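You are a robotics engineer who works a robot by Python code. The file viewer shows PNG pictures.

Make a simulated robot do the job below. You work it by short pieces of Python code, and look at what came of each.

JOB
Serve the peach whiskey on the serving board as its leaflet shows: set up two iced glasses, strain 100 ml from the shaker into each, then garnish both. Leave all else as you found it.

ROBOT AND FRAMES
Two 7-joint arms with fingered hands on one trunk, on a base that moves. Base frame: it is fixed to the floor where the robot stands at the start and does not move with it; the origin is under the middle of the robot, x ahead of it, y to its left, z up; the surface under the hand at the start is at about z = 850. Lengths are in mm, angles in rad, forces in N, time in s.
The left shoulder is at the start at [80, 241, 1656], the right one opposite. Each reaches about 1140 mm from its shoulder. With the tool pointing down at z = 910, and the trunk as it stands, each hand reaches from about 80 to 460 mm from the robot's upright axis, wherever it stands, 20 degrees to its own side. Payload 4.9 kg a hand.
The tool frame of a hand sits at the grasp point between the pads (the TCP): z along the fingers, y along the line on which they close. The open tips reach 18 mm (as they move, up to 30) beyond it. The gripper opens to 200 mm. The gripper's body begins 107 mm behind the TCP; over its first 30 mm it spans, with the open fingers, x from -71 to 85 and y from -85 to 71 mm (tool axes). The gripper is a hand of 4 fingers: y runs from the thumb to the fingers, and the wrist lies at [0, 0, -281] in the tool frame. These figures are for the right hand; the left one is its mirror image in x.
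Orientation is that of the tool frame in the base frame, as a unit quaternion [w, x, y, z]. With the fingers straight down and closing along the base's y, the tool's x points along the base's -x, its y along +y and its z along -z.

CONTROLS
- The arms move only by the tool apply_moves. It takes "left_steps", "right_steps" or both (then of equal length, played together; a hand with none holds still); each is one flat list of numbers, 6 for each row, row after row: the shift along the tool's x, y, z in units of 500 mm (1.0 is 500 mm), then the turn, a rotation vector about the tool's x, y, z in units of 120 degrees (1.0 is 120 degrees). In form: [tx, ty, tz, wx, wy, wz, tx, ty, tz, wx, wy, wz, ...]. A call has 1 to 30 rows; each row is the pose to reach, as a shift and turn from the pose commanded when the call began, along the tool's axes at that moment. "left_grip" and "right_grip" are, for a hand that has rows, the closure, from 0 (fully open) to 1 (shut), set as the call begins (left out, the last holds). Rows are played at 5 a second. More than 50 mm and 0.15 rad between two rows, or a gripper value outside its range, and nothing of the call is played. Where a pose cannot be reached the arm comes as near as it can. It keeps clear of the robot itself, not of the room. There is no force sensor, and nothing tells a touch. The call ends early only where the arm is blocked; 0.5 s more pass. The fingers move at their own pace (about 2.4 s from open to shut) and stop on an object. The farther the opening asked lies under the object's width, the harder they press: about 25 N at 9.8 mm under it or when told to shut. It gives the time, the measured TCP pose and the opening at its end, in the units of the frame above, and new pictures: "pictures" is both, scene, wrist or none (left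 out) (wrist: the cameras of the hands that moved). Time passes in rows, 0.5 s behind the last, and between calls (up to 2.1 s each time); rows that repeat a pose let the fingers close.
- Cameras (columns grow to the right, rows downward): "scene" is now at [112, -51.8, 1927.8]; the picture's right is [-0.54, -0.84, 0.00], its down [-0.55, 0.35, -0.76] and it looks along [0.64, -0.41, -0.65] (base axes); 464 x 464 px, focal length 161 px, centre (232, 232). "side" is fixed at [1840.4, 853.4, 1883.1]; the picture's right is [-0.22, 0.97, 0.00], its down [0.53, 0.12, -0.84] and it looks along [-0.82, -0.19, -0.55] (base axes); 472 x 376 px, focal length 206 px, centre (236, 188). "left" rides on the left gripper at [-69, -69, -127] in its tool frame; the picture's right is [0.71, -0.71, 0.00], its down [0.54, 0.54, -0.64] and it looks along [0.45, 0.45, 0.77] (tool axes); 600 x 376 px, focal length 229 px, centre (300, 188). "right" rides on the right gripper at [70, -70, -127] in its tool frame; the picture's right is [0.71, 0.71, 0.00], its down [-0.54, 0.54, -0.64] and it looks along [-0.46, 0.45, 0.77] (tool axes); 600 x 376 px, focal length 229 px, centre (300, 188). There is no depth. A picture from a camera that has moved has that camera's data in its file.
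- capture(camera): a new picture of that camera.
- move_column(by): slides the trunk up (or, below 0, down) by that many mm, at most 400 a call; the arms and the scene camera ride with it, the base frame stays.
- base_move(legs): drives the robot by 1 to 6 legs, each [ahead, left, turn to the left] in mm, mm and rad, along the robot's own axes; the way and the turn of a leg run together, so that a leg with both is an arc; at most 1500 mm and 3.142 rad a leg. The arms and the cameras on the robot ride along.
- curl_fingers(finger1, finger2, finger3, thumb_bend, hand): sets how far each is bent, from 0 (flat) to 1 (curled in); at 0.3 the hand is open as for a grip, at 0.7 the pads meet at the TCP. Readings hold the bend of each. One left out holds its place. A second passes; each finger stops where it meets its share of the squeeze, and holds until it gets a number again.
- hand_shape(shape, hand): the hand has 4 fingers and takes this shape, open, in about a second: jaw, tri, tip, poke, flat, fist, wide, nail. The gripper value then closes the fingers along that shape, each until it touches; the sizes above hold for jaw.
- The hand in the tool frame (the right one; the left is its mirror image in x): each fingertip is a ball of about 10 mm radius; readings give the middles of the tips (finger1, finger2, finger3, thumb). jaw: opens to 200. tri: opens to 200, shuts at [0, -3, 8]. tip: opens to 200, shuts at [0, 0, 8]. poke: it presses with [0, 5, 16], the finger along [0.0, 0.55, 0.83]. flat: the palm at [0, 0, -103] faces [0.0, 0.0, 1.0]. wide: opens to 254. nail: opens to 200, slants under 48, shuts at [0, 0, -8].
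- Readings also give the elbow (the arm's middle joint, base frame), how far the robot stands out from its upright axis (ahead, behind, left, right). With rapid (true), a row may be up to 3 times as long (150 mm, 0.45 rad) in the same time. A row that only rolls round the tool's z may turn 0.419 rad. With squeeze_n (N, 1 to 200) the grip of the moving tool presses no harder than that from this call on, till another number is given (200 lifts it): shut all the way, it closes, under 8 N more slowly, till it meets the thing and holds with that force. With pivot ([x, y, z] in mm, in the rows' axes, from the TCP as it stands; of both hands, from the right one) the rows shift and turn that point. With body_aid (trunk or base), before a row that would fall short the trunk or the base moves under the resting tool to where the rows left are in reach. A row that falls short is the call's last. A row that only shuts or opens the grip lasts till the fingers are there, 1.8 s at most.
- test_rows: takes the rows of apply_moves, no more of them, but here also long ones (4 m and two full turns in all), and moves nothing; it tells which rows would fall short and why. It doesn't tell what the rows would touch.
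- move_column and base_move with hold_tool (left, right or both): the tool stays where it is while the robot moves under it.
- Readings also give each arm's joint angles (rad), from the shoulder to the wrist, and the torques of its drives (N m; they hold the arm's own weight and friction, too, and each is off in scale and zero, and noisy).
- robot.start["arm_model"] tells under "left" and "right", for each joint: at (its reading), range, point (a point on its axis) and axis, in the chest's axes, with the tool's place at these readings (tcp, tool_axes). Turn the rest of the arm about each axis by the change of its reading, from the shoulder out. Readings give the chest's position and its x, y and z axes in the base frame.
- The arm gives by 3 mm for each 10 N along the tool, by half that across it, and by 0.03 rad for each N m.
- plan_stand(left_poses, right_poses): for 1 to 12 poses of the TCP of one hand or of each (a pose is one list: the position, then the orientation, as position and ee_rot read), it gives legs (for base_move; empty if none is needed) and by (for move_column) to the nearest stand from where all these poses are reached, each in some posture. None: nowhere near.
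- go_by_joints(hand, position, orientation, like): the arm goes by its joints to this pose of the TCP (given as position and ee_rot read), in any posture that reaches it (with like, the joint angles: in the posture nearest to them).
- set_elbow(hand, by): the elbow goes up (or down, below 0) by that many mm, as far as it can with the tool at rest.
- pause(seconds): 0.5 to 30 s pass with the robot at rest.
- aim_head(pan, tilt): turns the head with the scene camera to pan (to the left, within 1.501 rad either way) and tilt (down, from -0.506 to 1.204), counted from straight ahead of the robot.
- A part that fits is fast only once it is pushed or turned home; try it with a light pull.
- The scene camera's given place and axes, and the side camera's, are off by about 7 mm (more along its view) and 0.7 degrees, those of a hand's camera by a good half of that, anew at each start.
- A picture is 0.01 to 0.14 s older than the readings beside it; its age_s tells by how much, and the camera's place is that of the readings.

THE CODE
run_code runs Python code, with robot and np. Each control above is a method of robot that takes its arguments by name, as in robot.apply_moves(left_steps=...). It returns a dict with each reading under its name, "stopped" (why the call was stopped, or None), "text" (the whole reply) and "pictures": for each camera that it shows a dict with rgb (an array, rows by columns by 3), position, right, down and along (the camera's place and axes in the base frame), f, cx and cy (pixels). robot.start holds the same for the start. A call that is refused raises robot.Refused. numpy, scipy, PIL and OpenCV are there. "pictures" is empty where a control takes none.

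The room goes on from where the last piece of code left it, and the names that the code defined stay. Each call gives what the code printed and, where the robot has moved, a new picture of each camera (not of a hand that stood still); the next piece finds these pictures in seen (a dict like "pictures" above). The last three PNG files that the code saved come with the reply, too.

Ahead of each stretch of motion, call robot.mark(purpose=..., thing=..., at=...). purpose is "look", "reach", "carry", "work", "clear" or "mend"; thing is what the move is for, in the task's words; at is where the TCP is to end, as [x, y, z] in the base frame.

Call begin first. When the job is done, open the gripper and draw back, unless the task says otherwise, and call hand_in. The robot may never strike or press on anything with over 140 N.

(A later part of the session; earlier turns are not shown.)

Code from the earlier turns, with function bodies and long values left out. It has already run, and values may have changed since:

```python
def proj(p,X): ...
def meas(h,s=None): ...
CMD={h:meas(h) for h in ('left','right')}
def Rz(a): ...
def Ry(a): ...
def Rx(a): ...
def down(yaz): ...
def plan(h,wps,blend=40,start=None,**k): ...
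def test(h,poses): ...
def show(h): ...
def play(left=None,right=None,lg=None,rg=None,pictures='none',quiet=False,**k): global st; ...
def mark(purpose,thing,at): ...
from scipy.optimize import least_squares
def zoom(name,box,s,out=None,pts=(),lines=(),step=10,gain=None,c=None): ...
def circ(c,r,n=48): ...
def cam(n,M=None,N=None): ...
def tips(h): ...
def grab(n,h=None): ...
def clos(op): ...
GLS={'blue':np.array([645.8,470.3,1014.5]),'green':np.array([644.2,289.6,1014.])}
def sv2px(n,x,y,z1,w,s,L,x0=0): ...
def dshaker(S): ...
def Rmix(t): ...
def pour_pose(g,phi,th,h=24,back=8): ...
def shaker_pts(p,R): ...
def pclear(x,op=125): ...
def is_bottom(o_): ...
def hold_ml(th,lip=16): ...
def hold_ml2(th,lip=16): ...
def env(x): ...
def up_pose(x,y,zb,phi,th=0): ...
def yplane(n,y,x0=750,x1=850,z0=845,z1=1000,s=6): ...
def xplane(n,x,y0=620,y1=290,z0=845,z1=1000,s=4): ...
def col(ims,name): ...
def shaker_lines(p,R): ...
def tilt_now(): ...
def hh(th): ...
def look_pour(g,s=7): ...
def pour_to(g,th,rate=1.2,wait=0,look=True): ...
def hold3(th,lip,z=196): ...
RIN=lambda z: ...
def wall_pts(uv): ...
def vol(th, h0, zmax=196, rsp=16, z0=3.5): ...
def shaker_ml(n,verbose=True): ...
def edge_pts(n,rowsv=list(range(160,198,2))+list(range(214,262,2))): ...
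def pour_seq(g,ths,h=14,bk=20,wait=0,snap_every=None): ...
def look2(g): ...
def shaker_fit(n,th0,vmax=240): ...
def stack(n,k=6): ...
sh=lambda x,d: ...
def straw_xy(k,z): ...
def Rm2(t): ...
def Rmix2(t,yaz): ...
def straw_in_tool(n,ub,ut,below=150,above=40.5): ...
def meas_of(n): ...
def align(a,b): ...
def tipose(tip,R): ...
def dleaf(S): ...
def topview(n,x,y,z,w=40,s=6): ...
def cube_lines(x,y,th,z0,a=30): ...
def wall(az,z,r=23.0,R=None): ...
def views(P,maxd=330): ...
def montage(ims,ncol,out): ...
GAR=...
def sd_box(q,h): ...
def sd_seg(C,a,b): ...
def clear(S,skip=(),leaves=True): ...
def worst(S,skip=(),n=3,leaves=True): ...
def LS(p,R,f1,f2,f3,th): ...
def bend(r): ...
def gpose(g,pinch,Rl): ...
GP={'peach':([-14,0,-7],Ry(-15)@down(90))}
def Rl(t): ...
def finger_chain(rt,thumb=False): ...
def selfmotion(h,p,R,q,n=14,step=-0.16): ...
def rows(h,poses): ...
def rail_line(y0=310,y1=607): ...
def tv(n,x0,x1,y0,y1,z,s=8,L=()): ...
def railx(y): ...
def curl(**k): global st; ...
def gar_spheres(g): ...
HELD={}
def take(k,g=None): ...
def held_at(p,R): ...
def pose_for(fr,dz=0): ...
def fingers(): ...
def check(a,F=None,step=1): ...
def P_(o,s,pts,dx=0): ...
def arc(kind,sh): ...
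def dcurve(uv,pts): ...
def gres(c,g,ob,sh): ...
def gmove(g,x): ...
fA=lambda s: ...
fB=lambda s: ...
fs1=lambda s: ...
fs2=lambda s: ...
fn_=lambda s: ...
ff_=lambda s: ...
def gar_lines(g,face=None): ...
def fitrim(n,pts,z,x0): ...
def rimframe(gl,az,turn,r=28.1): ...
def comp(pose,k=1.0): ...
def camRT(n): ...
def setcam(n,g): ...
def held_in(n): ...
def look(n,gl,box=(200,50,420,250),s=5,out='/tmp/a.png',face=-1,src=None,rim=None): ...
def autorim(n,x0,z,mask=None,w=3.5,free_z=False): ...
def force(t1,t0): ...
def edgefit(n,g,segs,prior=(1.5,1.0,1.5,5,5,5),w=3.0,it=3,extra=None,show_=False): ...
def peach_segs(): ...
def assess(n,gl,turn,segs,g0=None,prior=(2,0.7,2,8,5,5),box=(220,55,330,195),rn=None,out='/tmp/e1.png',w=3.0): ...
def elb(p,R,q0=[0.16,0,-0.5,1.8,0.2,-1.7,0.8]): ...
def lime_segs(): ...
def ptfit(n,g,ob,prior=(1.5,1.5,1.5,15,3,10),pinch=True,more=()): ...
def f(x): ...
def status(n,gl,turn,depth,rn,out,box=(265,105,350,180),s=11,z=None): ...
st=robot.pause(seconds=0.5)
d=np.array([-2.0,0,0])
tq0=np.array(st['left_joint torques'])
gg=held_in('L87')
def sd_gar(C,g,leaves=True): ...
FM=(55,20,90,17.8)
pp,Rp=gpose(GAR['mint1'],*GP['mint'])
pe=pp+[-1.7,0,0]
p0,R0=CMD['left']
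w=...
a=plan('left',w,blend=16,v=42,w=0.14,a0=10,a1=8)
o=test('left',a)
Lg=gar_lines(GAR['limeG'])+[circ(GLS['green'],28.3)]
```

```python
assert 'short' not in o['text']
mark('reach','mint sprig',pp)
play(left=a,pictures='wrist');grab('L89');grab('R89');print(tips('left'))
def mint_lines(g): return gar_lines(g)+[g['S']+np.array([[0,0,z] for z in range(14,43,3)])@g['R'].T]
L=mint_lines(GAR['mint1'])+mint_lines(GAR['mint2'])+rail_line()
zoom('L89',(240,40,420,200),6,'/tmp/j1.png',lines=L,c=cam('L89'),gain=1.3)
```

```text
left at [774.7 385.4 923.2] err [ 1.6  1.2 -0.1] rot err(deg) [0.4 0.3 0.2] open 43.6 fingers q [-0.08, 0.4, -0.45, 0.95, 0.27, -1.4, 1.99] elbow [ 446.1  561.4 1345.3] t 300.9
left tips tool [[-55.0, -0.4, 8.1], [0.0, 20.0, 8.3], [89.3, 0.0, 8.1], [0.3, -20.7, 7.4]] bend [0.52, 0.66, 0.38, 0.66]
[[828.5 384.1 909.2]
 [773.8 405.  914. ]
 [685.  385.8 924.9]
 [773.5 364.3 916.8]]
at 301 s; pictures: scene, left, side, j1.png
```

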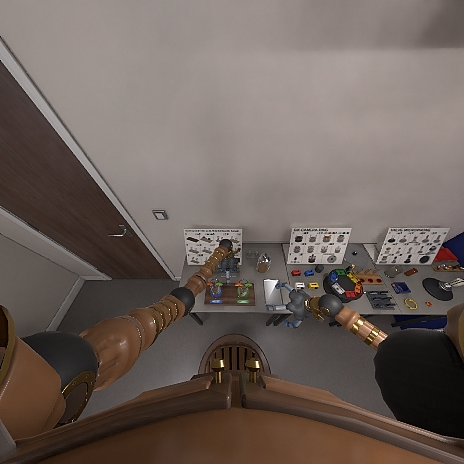

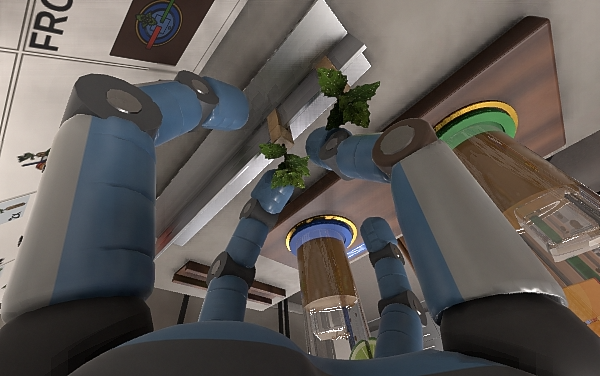

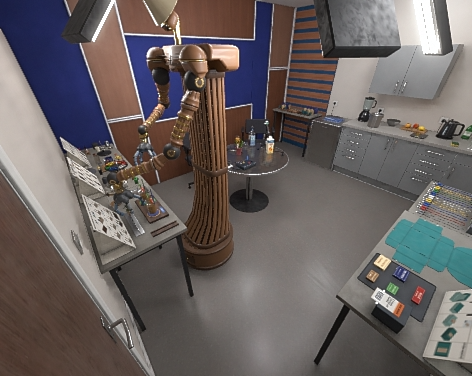

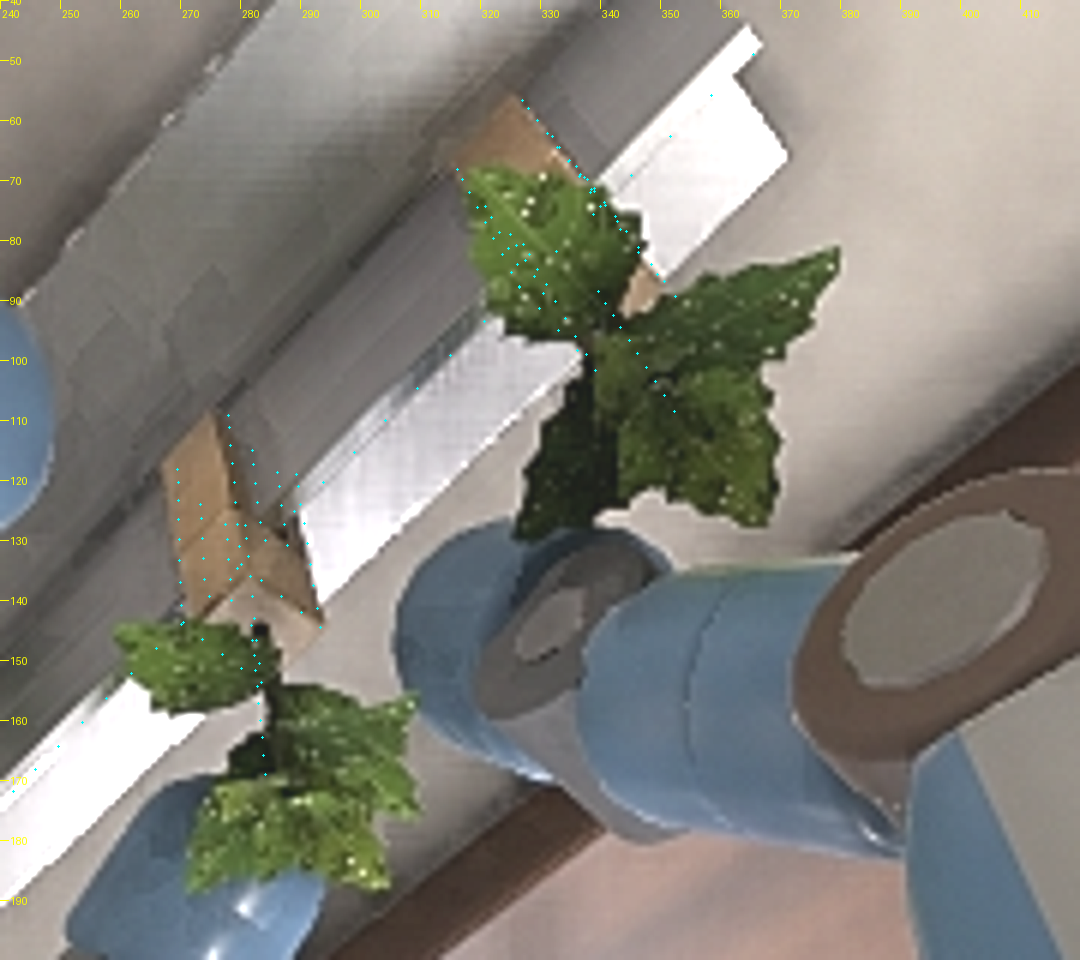

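```python
MS=dict(hx=6.,hy=5.,zt=14.,zb=-23.5,xb=6.)
K=dict(bm=lambda s:[s['xb'],-s['hy'],s['zb']],bp=lambda s:[s['xb'],s['hy'],s['zb']],om=lambda s:[s['hx'],-s['hy'],0],op=lambda s:[s['hx'],s['hy'],0],
       tm=lambda s:[s['hx'],-s['hy'],s['zt']],tp=lambda s:[s['hx'],s['hy'],s['zt']],fm=lambda s:[-s['hx'],-s['hy'],s['zt']],fp=lambda s:[-s['hx'],s['hy'],s['zt']],st=lambda s:[0,0,s['zt']])
def mres(n,g,ob,s): return np.concatenate([proj(cam(n),g['S']+g['R']@np.array(K[k](s)))-uv for k,uv in ob.items()])
def OB(o,s,d,dx=0): return {k:P_(o,s,[v],dx)[0] for k,v in d.items()}
o76=OB((385,0),6,dict(bm=(1148,63),bp=(1048,155),om=(1268,125),op=(1162,220),tp=(1240,275),fp=(1295,388)),960)
o89=OB((240,40),6,dict(bm=(212,408),bp=(160,463),om=(238,505),op=(181,556),tm=(252,578),tp=(196,623),fm=(325,623),fp=(279,670)))
ks=list(MS)
def f(x):
    s=dict(zip(ks,x[:5]));g=gmove(GAR['mint1'],x[5:11]);g2=dict(g);g2['S']=g['S']+x[11:14]
    return np.r_[mres('L89',g,o89,s)/0.5,mres('L76',g2,o76,s)/0.7,x[5:11]/[1.2,1.5,0.8,1,4,3],x[11:14]/1.2]
o_=least_squares(f,np.r_[[MS[k] for k in ks],np.zeros(9)]);print(np.round(o_.x,1),o_.cost);MS.update(zip(ks,o_.x[:5]))
gm=gmove(GAR['mint1'],o_.x[5:11]);print(gm['S'],'head centre',gm['S']+gm['R']@[0,0,10])
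def mint_lines(g):
    s=MS;P=[]
    for y in (-s['hy'],s['hy']):
        for sx in (-1,1):
            P+=[[sx*s['hx'],y,z] for z in np.linspace(0,s['zt'],5)]+[[sx*(s['hx']+(s['xb']-s['hx'])*t),y,s['zb']*t] for t in (0.25,0.5,0.75,1)]
    P+=[[0,0,z] for z in range(15,43,3)]
    return [g['S']+np.array(P)@g['R'].T]
zoom('L89',(255,100,315,190),11,'/tmp/j2.png',lines=mint_lines(gm)+rail_line(),c=cam('L89'),gain=1.3,step=5)
```

```text
[  6.1   4.6  13.2 -20.8   5.9   0.3  -0.5  -0.2   0.7  -6.3   0.3   0.1   0.1  -1.6] 34.38813559798988
[791.2 383.2 890.4] head centre [790.1 383.1 900.3]
at 301 s; pictures: j2.png
```

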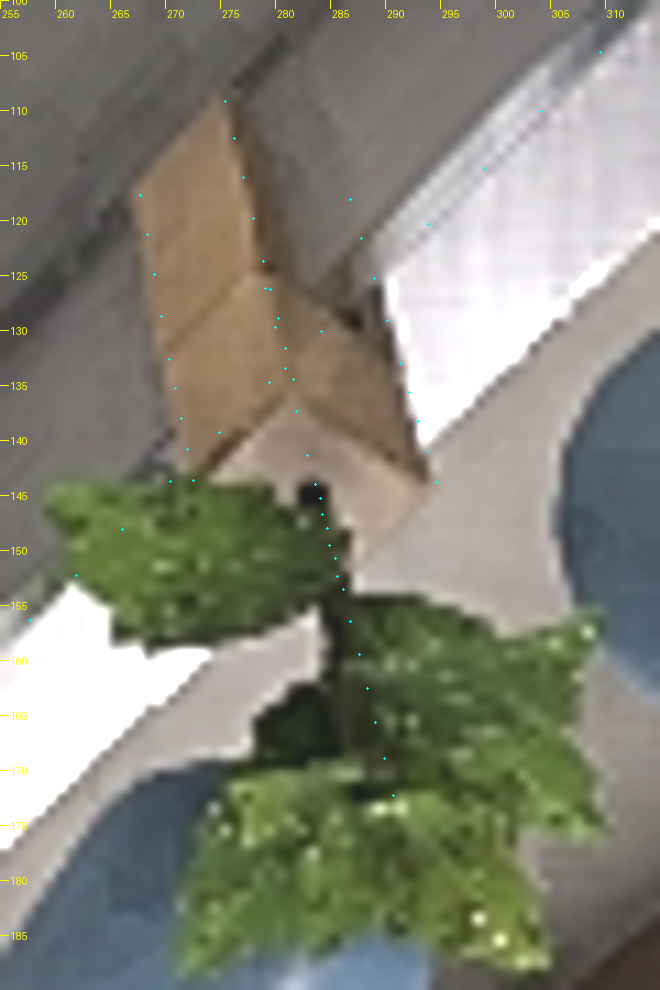

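```python
o89=OB((255,100),11,dict(bm=(222,88),bp=(130,190),om=(262,268),op=(165,342),tm=(293,395),tp=(200,478),fm=(430,480),fp=(352,568),st=(311,492)))
def f(x):
    s=dict(zip(ks,x[:5]));g=gmove(GAR['mint1'],x[5:11])
    stem=dcurve(proj(cam('L89'),g['S']+np.linspace([0,0,10],[0,0,50],50)@g['R'].T),P_((255,100),11,[(335,640),(342,740)]))
    return np.r_[mres('L89',g,o89,s)/0.4,stem/0.6,x[5:11]/[1.2,1.5,0.8,1,4,3],(x[:5]-[6,5,14,-23,6])/[.7,.7,1,1.5,.7]]
o_=least_squares(f,np.r_[[MS[k] for k in ks],np.zeros(6)]);print(np.round(o_.x,1).tolist(),o_.cost);MS.update(zip(ks,o_.x[:5]))
gm=gmove(GAR['mint1'],o_.x[5:11]);print(gm['S'],'head centre',gm['S']+gm['R']@[0,0,10],'TCP now',meas('left')[0],CMD['left'][0])
zoom('L89',(255,100,315,190),11,'/tmp/j2.png',lines=mint_lines(gm)+rail_line(),c=cam('L89'),gain=1.3,step=5)
```

```text
[5.9, 4.3, 14.1, -20.1, 6.9, 0.6, -0.8, -0.3, -0.7, -5.5, 1.9] 35.78762750210807
[791.5 382.9 890.3] head centre [790.5 383.  900.3] TCP now [774.7 385.4 923.2] [773.1 384.1 923.3]
at 301 s; pictures: j2.png
```

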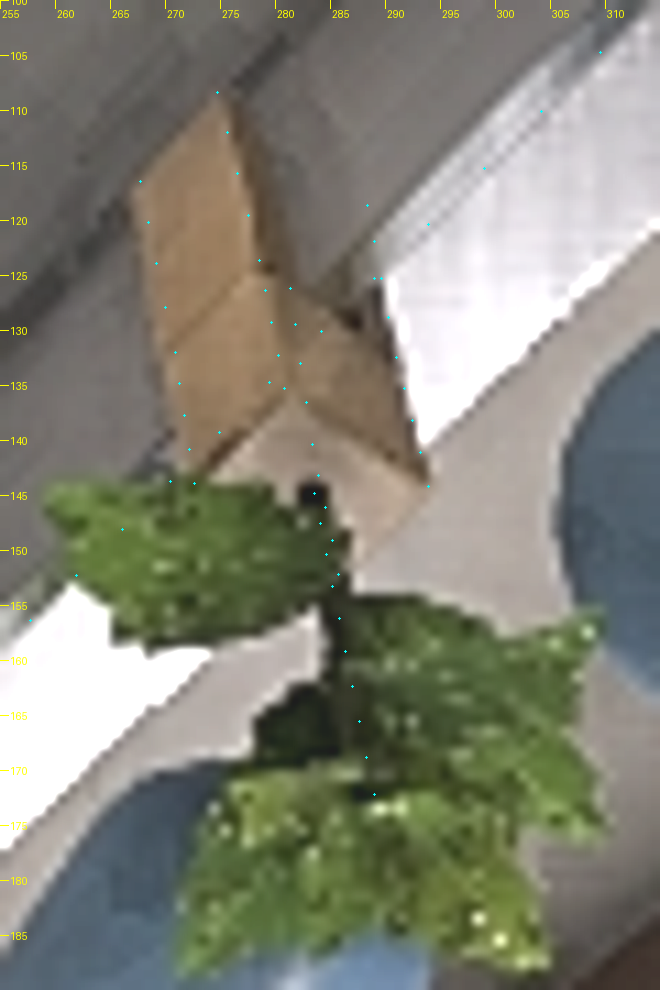

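```python
a=[(pe+[x,0,z],Rp) for x,z in ((-15.5,9.5),(-11,4.5),(-5.5,1.5),(-1.5,0.3),(0,0))]
tq0=np.array(st['left_joint torques'])
play(left=a,pictures='wrist');grab('L90');print(force(st['left_joint torques'],tq0));print(tips('left'))
curl(f2=11.0,th=14.8)
st=robot.pause(seconds=0.5);st.setdefault('pictures',{});print(st['left_fingertips']);grab('L91');grab('R91')
montage([zoom(n,(255,80,385,220),7,None,lines=mint_lines(gm)+mint_lines(GAR['mint2']),c=cam(n),gain=1.3) for n in ('L90','L91')],2,'/tmp/j3.png')
```

```text
left at [786.  385.  909.9] err [-4.   0.9  0.6] rot err(deg) [-0.3 -0.2 -1.1] open 43.4 fingers q [-0.1, 0.45, -0.44, 0.83, 0.3, -1.32, 1.94] elbow [ 465.4  552.6 1356.2] t 302.4
[-14.6   0.9   7.8]
left tips tool [[-55.0, -0.4, 8.1], [0.0, 20.0, 8.3], [89.3, 0.0, 8.1], [-0.2, -19.9, 8.9]] bend [0.52, 0.66, 0.38, 0.66]
[[839.9 382.4 896.4]
 [785.7 404.5 900.5]
 [696.4 387.4 910.8]
 [784.8 364.7 902.2]]
curl None [[-55.0, -0.4, 8.1], [-0.2, 12.0, 7.9], [89.3, 0.0, 8.1], [-0.3, -17.3, 7.5]] [0.52, 0.69, 0.38, 0.67] open 42.5 t 303.6
[[-55.0, -0.4, 8.1], [-0.1, 12.5, 8.0], [89.3, 0.0, 8.1], [-0.3, -17.3, 7.5]]
at 304 s; pictures: scene, left, side, j3.png
```

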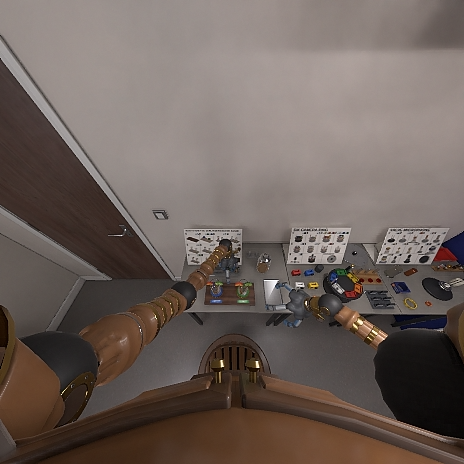

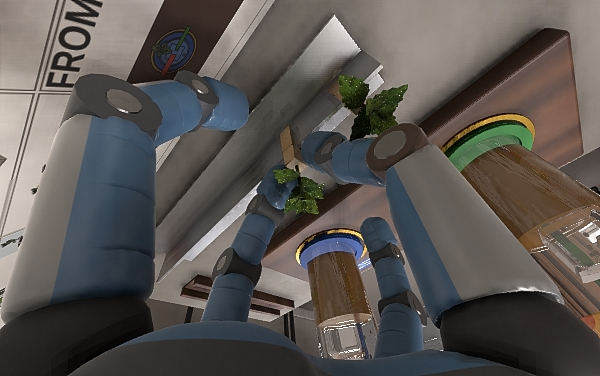

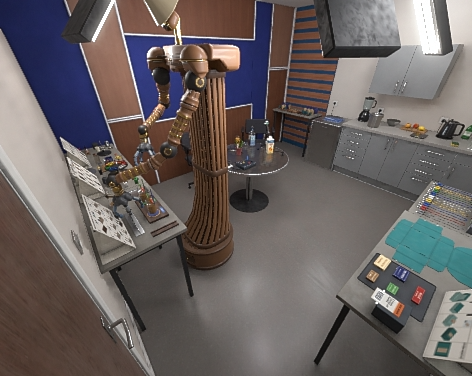

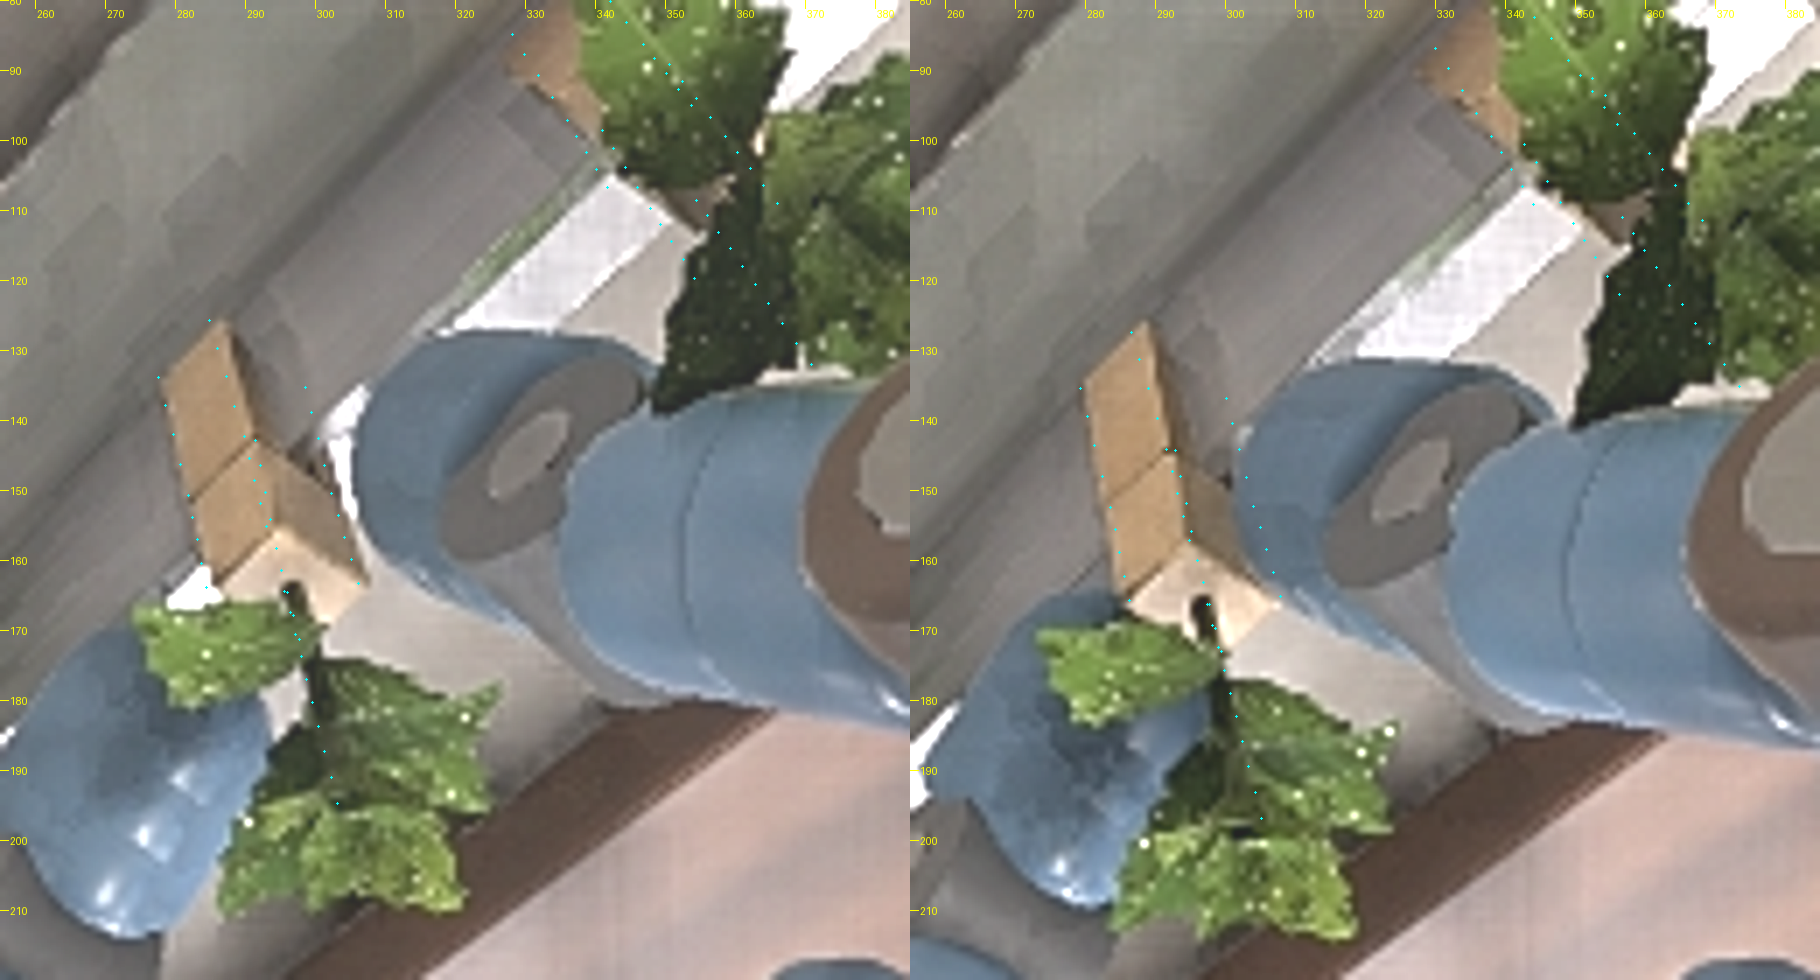

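```python
show('left');print(force(st['left_joint torques'],tq0));T=tips('left')
L=mint_lines(GAR['mint2'])+rail_line(300,420)
montage([zoom('L89',(300,10,420,150),6.5,None,lines=L,c=cam('L89'),gain=1.2),zoom('L91',(300,10,440,150),6.5,None,lines=L,c=cam('L91'),gain=1.2)],2,'/tmp/j4.png')
montage([zoom(n,(235,150,290,205),11,None,lines=L+mint_lines(gm),c=cam(n)).rotate(180) for n in ('R84','R89','R91')],3,'/tmp/j5.png')
```

```text
left at [785.1 383.8 910.2] err [-5.  -0.3  0.9] rot err(deg) [-0.4 -0.1 -1. ] open 42.5 fingers q [-0.1, 0.46, -0.44, 0.83, 0.3, -1.32, 1.95] elbow [ 465.8  551.5 1354.3] t 304.2
[-13.5   1.6   7.6]
left tips tool [[-55.0, -0.4, 8.1], [-0.1, 12.5, 8.0], [89.3, 0.0, 8.1], [-0.3, -17.3, 7.5]] bend [0.52, 0.69, 0.38, 0.67]
at 304 s; pictures: j4.png, j5.png
```

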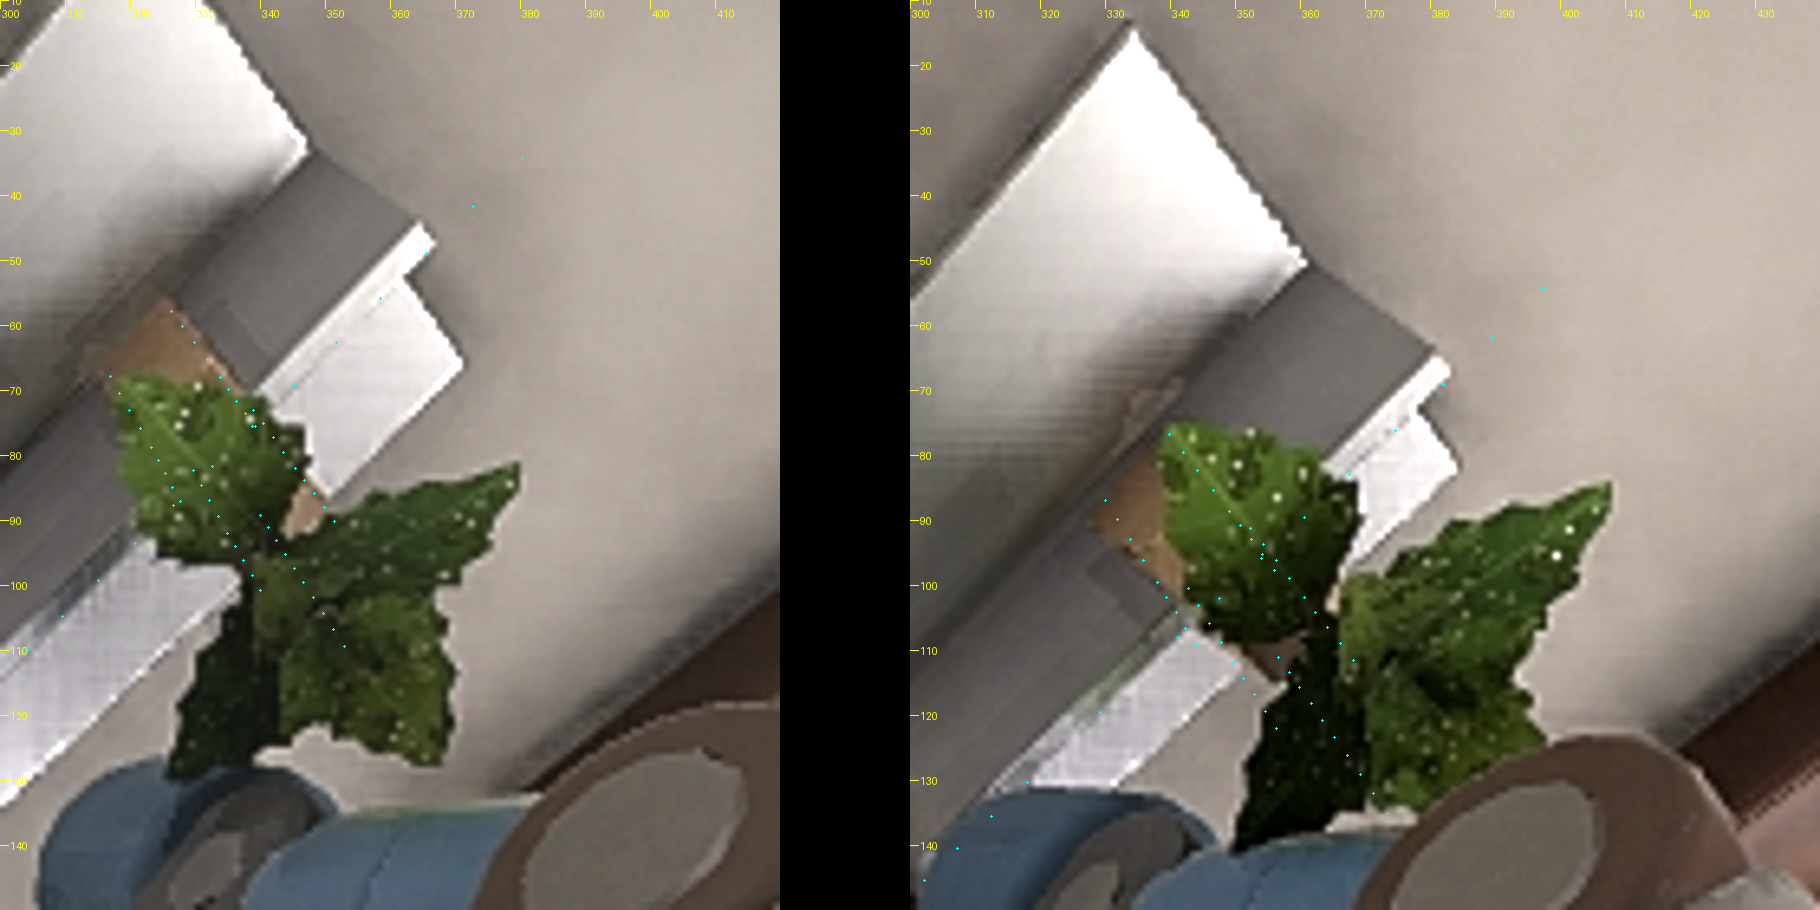

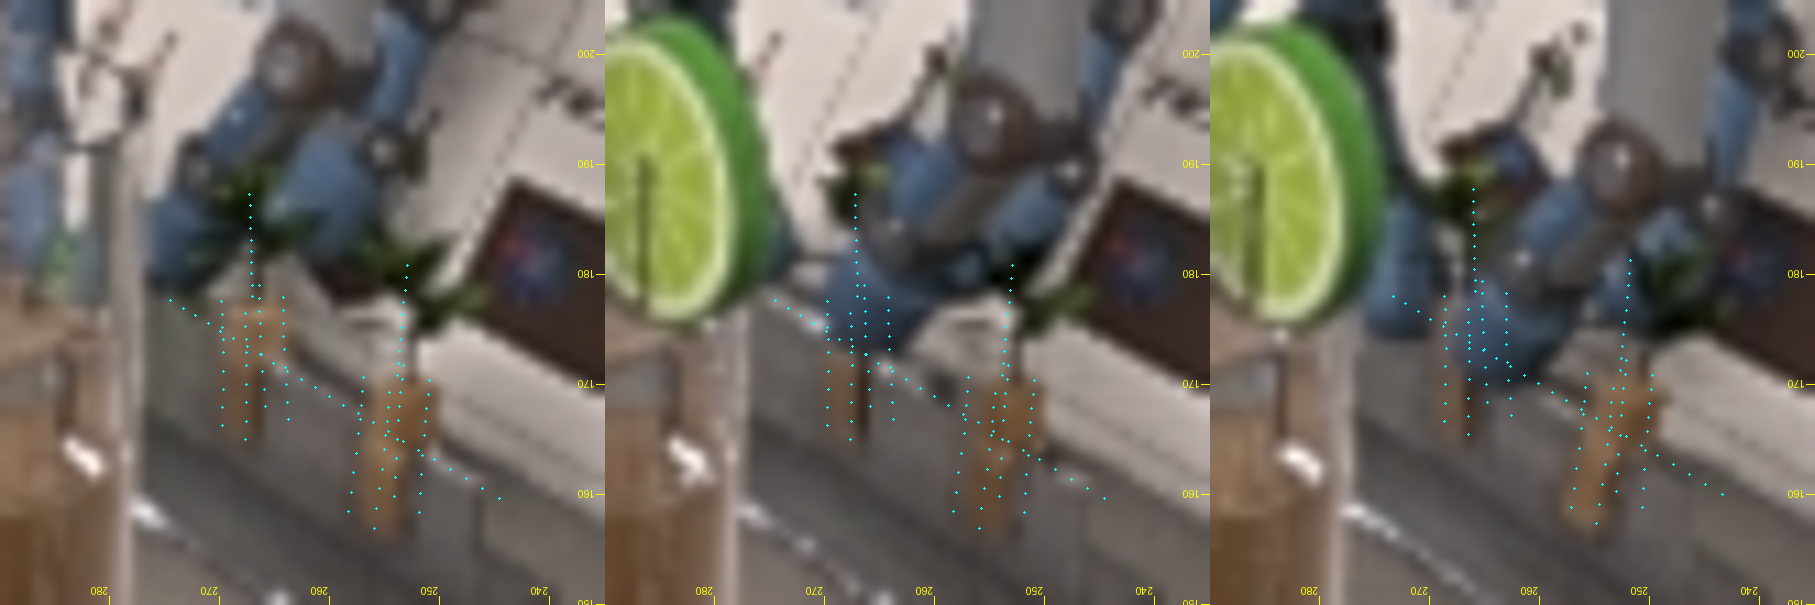

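```python
import inspect
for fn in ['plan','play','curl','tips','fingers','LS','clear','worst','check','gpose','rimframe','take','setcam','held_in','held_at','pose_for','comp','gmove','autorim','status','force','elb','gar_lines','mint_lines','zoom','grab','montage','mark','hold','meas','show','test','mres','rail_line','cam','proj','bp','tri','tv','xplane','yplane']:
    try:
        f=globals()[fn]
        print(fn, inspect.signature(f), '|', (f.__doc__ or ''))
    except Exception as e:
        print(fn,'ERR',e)
print(CMD)
print(tips('left'))
print({k:v for k,v in GAR.items()})
print(gm, GP['mint'], FM)
```

```text
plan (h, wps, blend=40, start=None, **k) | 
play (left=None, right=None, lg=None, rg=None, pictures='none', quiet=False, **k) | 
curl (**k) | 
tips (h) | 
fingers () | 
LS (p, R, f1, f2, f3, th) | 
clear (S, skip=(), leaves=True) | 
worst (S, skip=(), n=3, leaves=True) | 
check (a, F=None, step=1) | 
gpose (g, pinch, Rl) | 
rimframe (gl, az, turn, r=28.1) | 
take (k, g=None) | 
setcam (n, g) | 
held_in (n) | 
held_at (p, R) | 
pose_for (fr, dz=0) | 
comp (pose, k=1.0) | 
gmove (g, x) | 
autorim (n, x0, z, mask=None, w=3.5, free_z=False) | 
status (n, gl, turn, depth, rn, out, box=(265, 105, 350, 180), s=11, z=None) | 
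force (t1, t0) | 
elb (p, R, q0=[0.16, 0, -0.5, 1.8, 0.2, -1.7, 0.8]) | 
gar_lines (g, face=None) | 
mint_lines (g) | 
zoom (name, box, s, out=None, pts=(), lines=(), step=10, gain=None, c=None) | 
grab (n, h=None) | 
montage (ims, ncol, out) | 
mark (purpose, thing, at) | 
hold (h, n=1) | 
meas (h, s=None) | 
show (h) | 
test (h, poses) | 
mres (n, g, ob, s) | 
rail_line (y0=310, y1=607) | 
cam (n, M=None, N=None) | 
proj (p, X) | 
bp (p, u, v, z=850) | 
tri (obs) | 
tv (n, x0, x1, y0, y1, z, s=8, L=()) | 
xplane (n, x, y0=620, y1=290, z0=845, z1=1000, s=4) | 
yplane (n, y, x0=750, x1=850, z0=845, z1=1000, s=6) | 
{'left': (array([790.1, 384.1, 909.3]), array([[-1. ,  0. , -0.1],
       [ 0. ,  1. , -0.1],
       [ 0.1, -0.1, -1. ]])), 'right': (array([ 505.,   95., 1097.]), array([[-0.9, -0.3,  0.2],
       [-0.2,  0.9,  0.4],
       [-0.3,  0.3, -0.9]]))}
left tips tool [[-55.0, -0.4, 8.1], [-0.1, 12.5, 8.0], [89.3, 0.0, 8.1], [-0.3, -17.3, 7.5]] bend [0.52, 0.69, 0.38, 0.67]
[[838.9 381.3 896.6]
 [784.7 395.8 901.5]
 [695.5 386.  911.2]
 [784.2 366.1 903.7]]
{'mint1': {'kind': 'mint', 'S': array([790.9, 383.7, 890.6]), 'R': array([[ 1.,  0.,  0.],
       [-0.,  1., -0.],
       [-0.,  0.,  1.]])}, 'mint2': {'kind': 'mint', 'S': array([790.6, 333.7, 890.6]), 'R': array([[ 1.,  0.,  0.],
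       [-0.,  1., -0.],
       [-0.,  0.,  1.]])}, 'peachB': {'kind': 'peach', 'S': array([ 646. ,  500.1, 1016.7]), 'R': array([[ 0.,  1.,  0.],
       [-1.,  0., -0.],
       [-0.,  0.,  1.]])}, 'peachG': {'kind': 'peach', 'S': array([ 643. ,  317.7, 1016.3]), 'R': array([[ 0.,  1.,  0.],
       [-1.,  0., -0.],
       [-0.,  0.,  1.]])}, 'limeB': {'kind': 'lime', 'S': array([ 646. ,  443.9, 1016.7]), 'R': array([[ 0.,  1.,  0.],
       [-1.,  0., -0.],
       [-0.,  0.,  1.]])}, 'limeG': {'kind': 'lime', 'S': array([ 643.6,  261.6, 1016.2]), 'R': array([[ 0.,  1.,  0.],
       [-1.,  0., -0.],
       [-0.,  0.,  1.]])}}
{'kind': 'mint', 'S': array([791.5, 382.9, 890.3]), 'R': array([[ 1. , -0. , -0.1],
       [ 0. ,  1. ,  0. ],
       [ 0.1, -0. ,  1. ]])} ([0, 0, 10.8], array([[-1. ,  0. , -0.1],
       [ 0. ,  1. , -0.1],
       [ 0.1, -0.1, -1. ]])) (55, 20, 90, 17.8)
at 304 s; pictures: none, as the robot has not moved
```

```python
grab('L92','left') if False else None
try:
    grab('L200'); grab('R200')
except Exception as e:
    print('ERR',e)
a=zoom('L200',(200,60,400,230),6,out='/tmp/a.png',c=cam('L200'))
b=zoom('R200',(230,150,370,240),9,out='/tmp/b.png',c=cam('R200'))
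print(type(a))
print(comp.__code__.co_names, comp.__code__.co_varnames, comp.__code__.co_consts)
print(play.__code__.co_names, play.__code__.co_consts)
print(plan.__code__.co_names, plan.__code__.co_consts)
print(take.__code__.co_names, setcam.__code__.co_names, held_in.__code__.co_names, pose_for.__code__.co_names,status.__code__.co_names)
```

```text
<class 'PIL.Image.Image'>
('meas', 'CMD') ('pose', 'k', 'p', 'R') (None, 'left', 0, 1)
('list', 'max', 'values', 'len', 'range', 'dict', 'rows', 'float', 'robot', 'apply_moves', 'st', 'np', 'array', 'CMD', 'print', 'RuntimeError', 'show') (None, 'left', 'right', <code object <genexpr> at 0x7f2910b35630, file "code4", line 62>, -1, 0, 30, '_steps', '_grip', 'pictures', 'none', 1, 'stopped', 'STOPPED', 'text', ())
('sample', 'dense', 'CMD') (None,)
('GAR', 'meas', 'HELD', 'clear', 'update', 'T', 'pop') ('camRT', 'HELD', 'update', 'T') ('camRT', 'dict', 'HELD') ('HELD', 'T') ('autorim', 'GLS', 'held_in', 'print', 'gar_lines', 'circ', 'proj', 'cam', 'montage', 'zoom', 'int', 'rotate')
at 304 s; pictures: a.png, b.png
```

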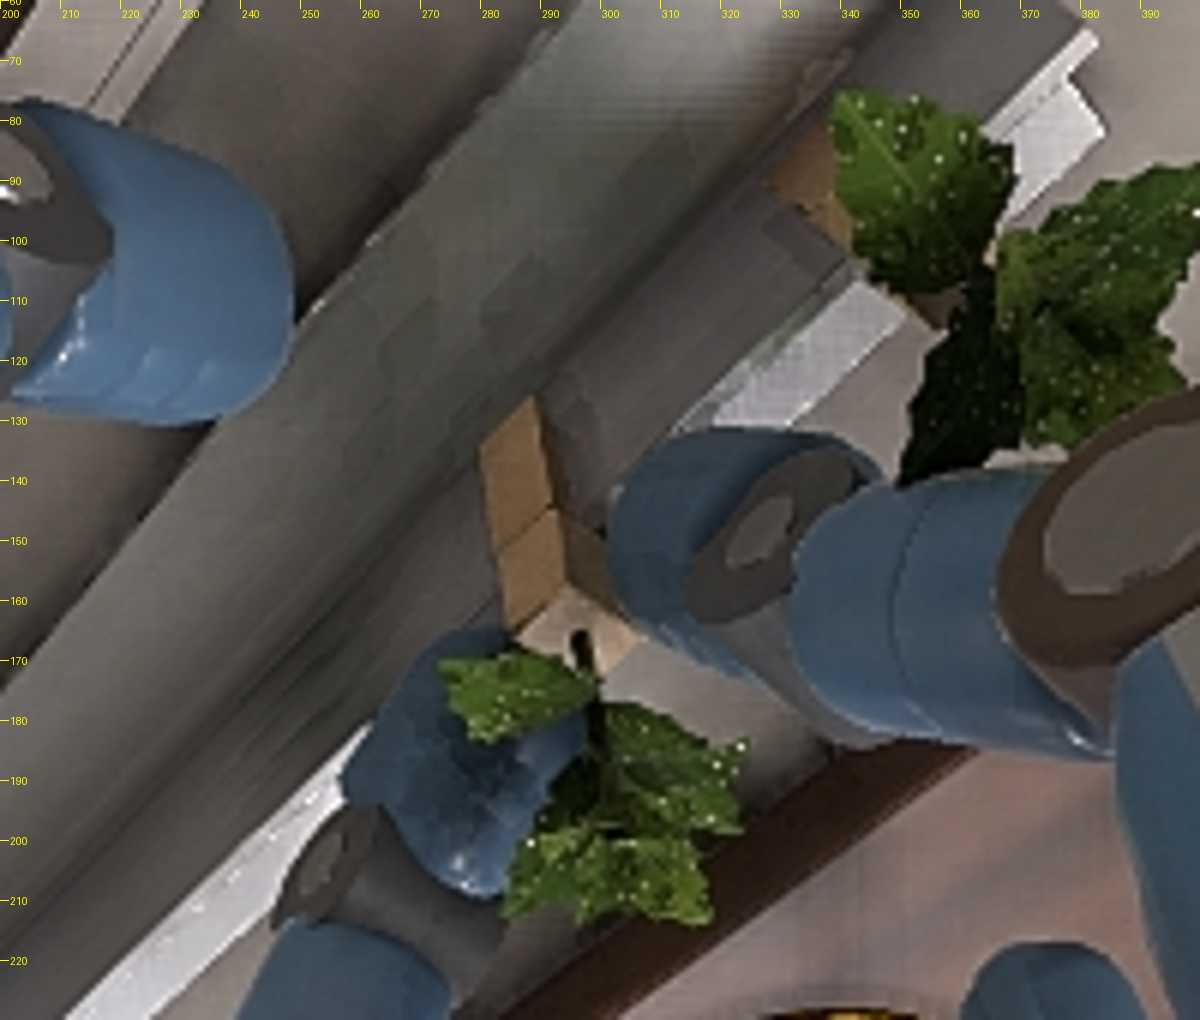

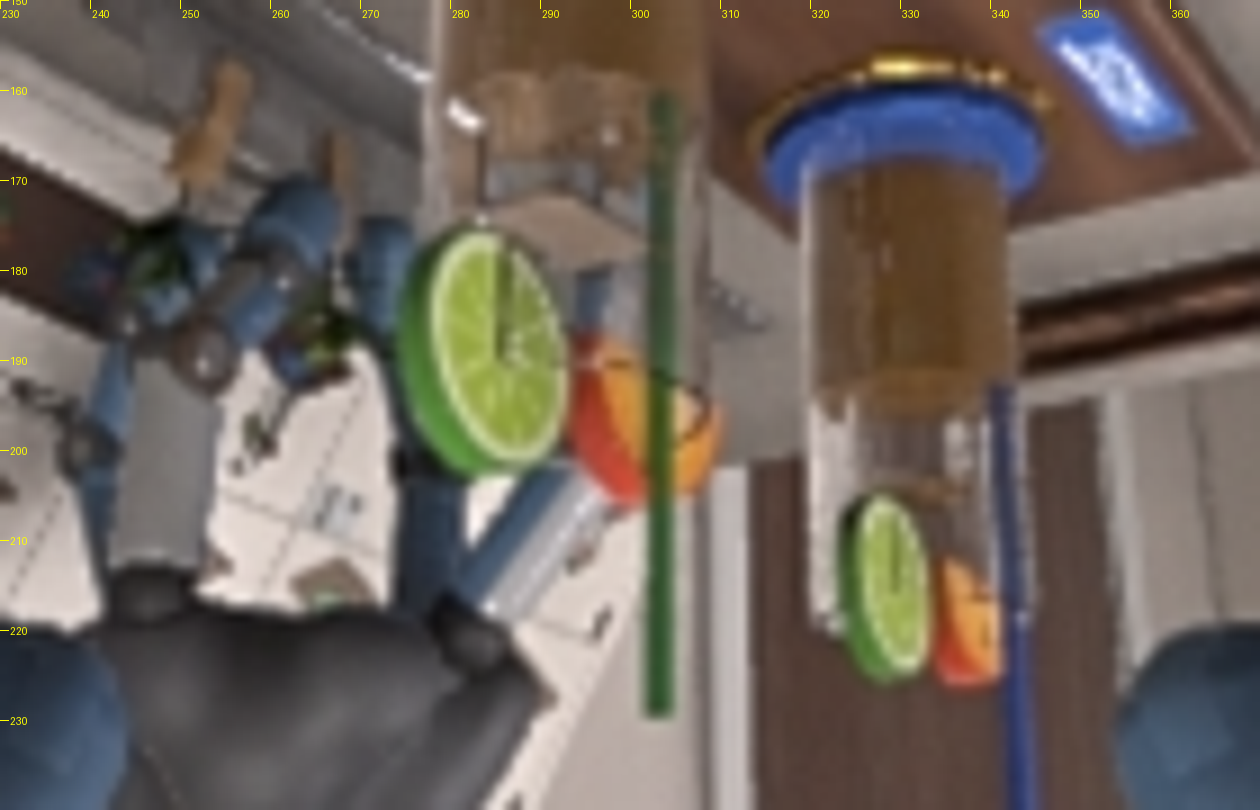

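```python
p0,R0=CMD['left']
p1=p0+np.array([-5.5,0.5,0.5]); p2=p0+np.array([-5.5,5,0.8])
mark('mend','mint sprig',p2)
ps=[(p0+(p1-p0)*0.5,R0),(p1,R0),(p1+(p2-p1)*0.5,R0),(p2,R0)]
play(left=ps,pictures='wrist')
tips('left')
print(meas('left')[0]-CMD['left'][0])
try:
    print(force(np.array(st['left_torques']) if 'left_torques' in st else None,tq0))
except Exception as e:
    print('ERR',e,[k for k in st.keys()])
grab('L201'); grab('R201')
a=zoom('L201',(200,60,400,230),6,out='/tmp/a.png',c=cam('L201'))
b=zoom('R201',(230,150,300,210),14,out='/tmp/b.png',c=cam('R201'))
```

```text
left at [786.  390.6 910. ] err [ 1.4  1.5 -0.1] rot err(deg) [0.3 0.2 0.2] open 43.0 fingers q [-0.09, 0.45, -0.44, 0.85, 0.28, -1.34, 1.97] elbow [ 461.   557.1 1355.7] t 305.8
left tips tool [[-55.0, -0.4, 8.1], [-0.1, 12.5, 8.0], [89.3, 0.0, 8.1], [-0.2, -17.7, 8.9]] bend [0.52, 0.69, 0.38, 0.67]
[ 1.4  1.5 -0.1]
ERR unsupported operand type(s) for -: 'NoneType' and 'float' ['stopped', 'text', 'time', 'left_position', 'left_ee_rot', 'left_opening', 'left_shape', 'left_bend', 'left_fingertips', 'left_joint angles', 'left_joint torques', 'left_elbow', 'right_position', 'right_ee_rot', 'right_opening', 'right_shape', 'right_bend', 'right_fingertips', 'right_joint angles', 'right_joint torques', 'right_elbow', "left joints allow a turn about the tool's z of", 'trunk travel left (down, up)', 'robot x, y, heading', 'stands out', 'chest position', 'chest axes', 'head pan, tilt', 'pictures']
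at 306 s; pictures: scene, left, side, a.png, b.png
```

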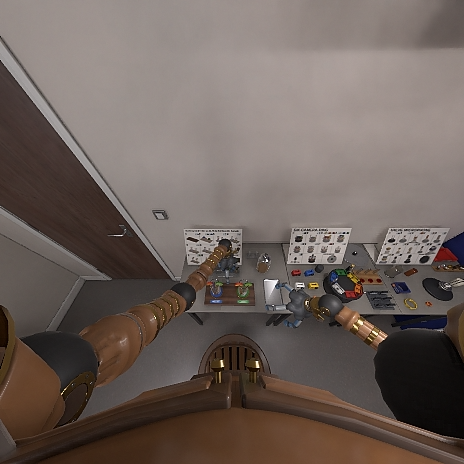

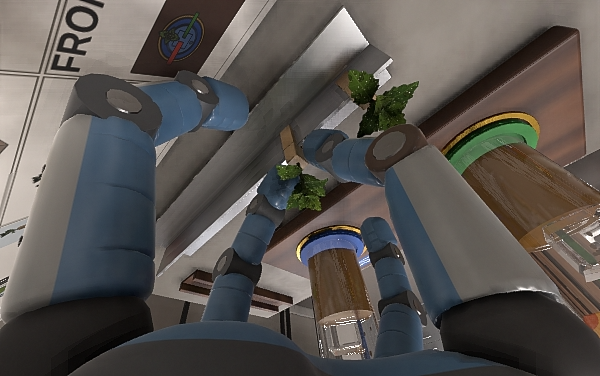

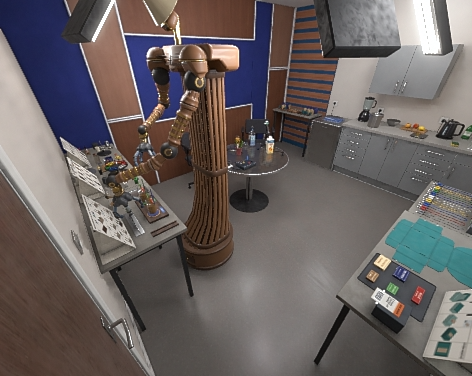

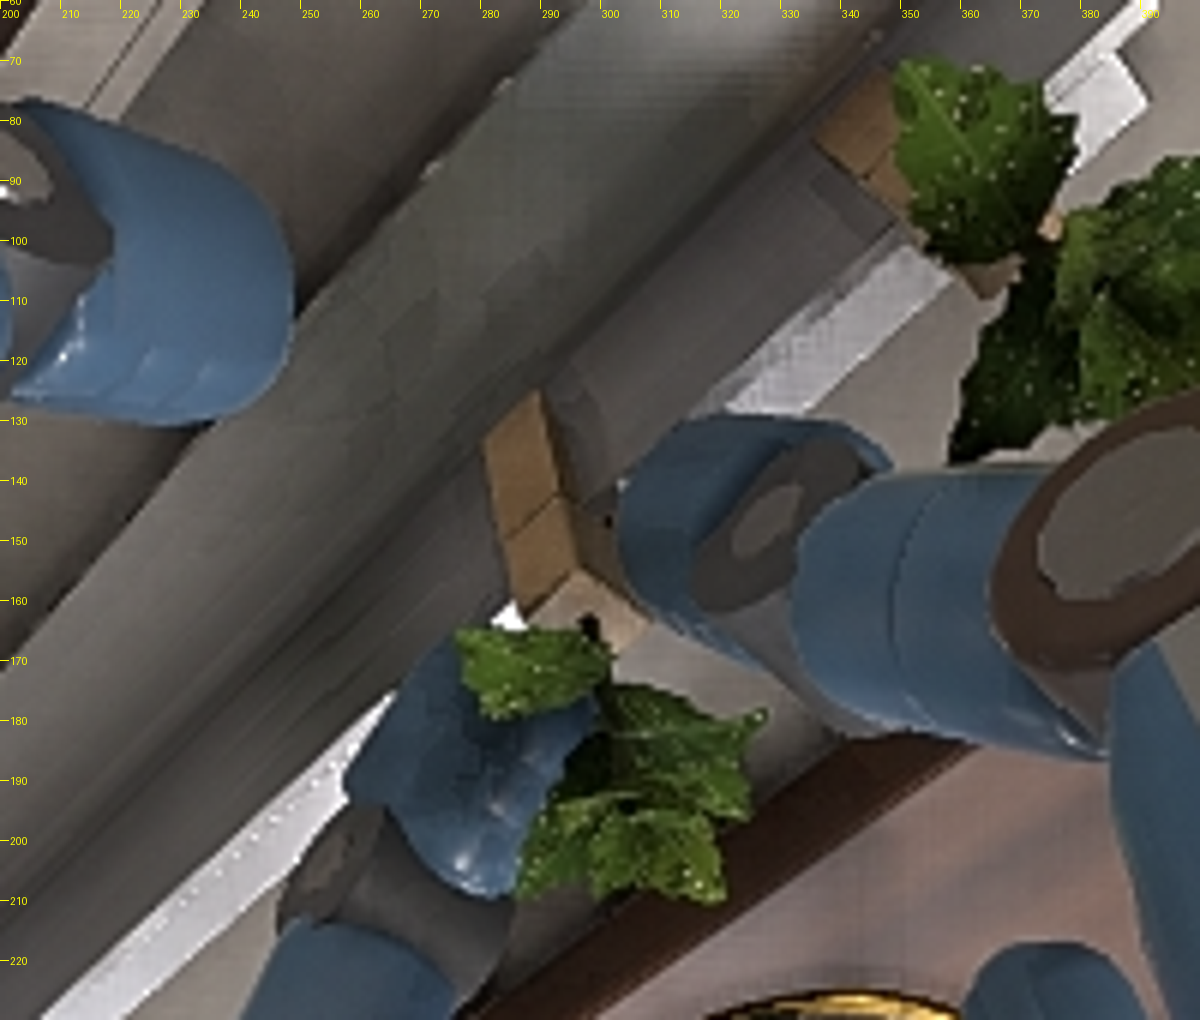

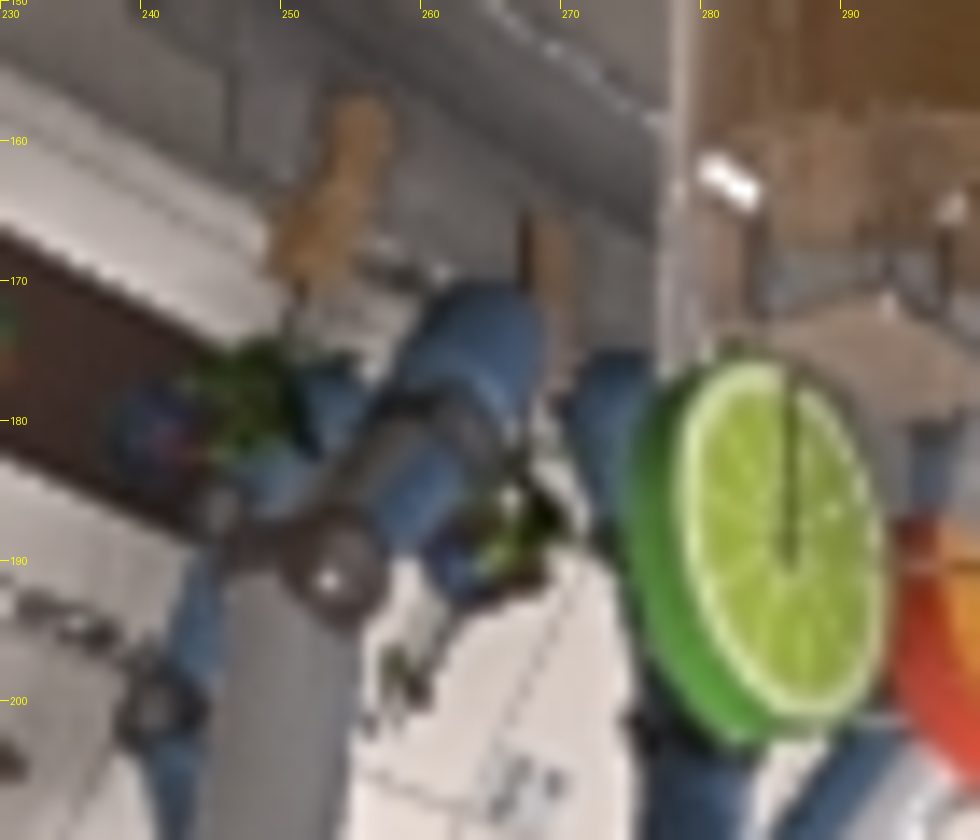

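```python
print(force(np.array(st['left_joint torques']),tq0))
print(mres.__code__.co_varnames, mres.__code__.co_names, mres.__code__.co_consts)
print(MS, K if 'K' in globals() else None)
print(OB)
print(P_)
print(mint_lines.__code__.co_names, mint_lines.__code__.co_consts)
g=dict(gm); g['S']=gm['S']+np.array([0,7,0])
g2=GAR['mint2']
a=zoom('L201',(265,110,335,180),14,out='/tmp/a.png',c=cam('L201'),lines=mint_lines(g),gain=1.6,step=5)
b=zoom('L201',(325,55,400,130),13,out='/tmp/b.png',c=cam('L201'),lines=mint_lines(g2),gain=1.6,step=5)
```

```text
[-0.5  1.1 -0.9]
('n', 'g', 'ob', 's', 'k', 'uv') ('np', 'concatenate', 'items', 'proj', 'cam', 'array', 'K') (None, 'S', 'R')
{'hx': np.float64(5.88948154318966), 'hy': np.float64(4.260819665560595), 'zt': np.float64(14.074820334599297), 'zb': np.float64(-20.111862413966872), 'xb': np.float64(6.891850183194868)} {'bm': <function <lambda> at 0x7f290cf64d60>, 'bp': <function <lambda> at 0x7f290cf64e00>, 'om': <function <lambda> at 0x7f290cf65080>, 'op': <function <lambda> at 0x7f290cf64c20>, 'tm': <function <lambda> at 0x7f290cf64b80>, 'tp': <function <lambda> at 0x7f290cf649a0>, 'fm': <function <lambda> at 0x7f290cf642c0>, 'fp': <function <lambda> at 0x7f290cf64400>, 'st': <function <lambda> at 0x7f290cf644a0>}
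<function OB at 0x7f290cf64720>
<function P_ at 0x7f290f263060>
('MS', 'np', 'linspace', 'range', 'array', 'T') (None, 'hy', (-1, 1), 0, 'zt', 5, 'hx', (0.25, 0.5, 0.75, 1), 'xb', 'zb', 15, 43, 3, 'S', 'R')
at 306 s; pictures: a.png, b.png
```

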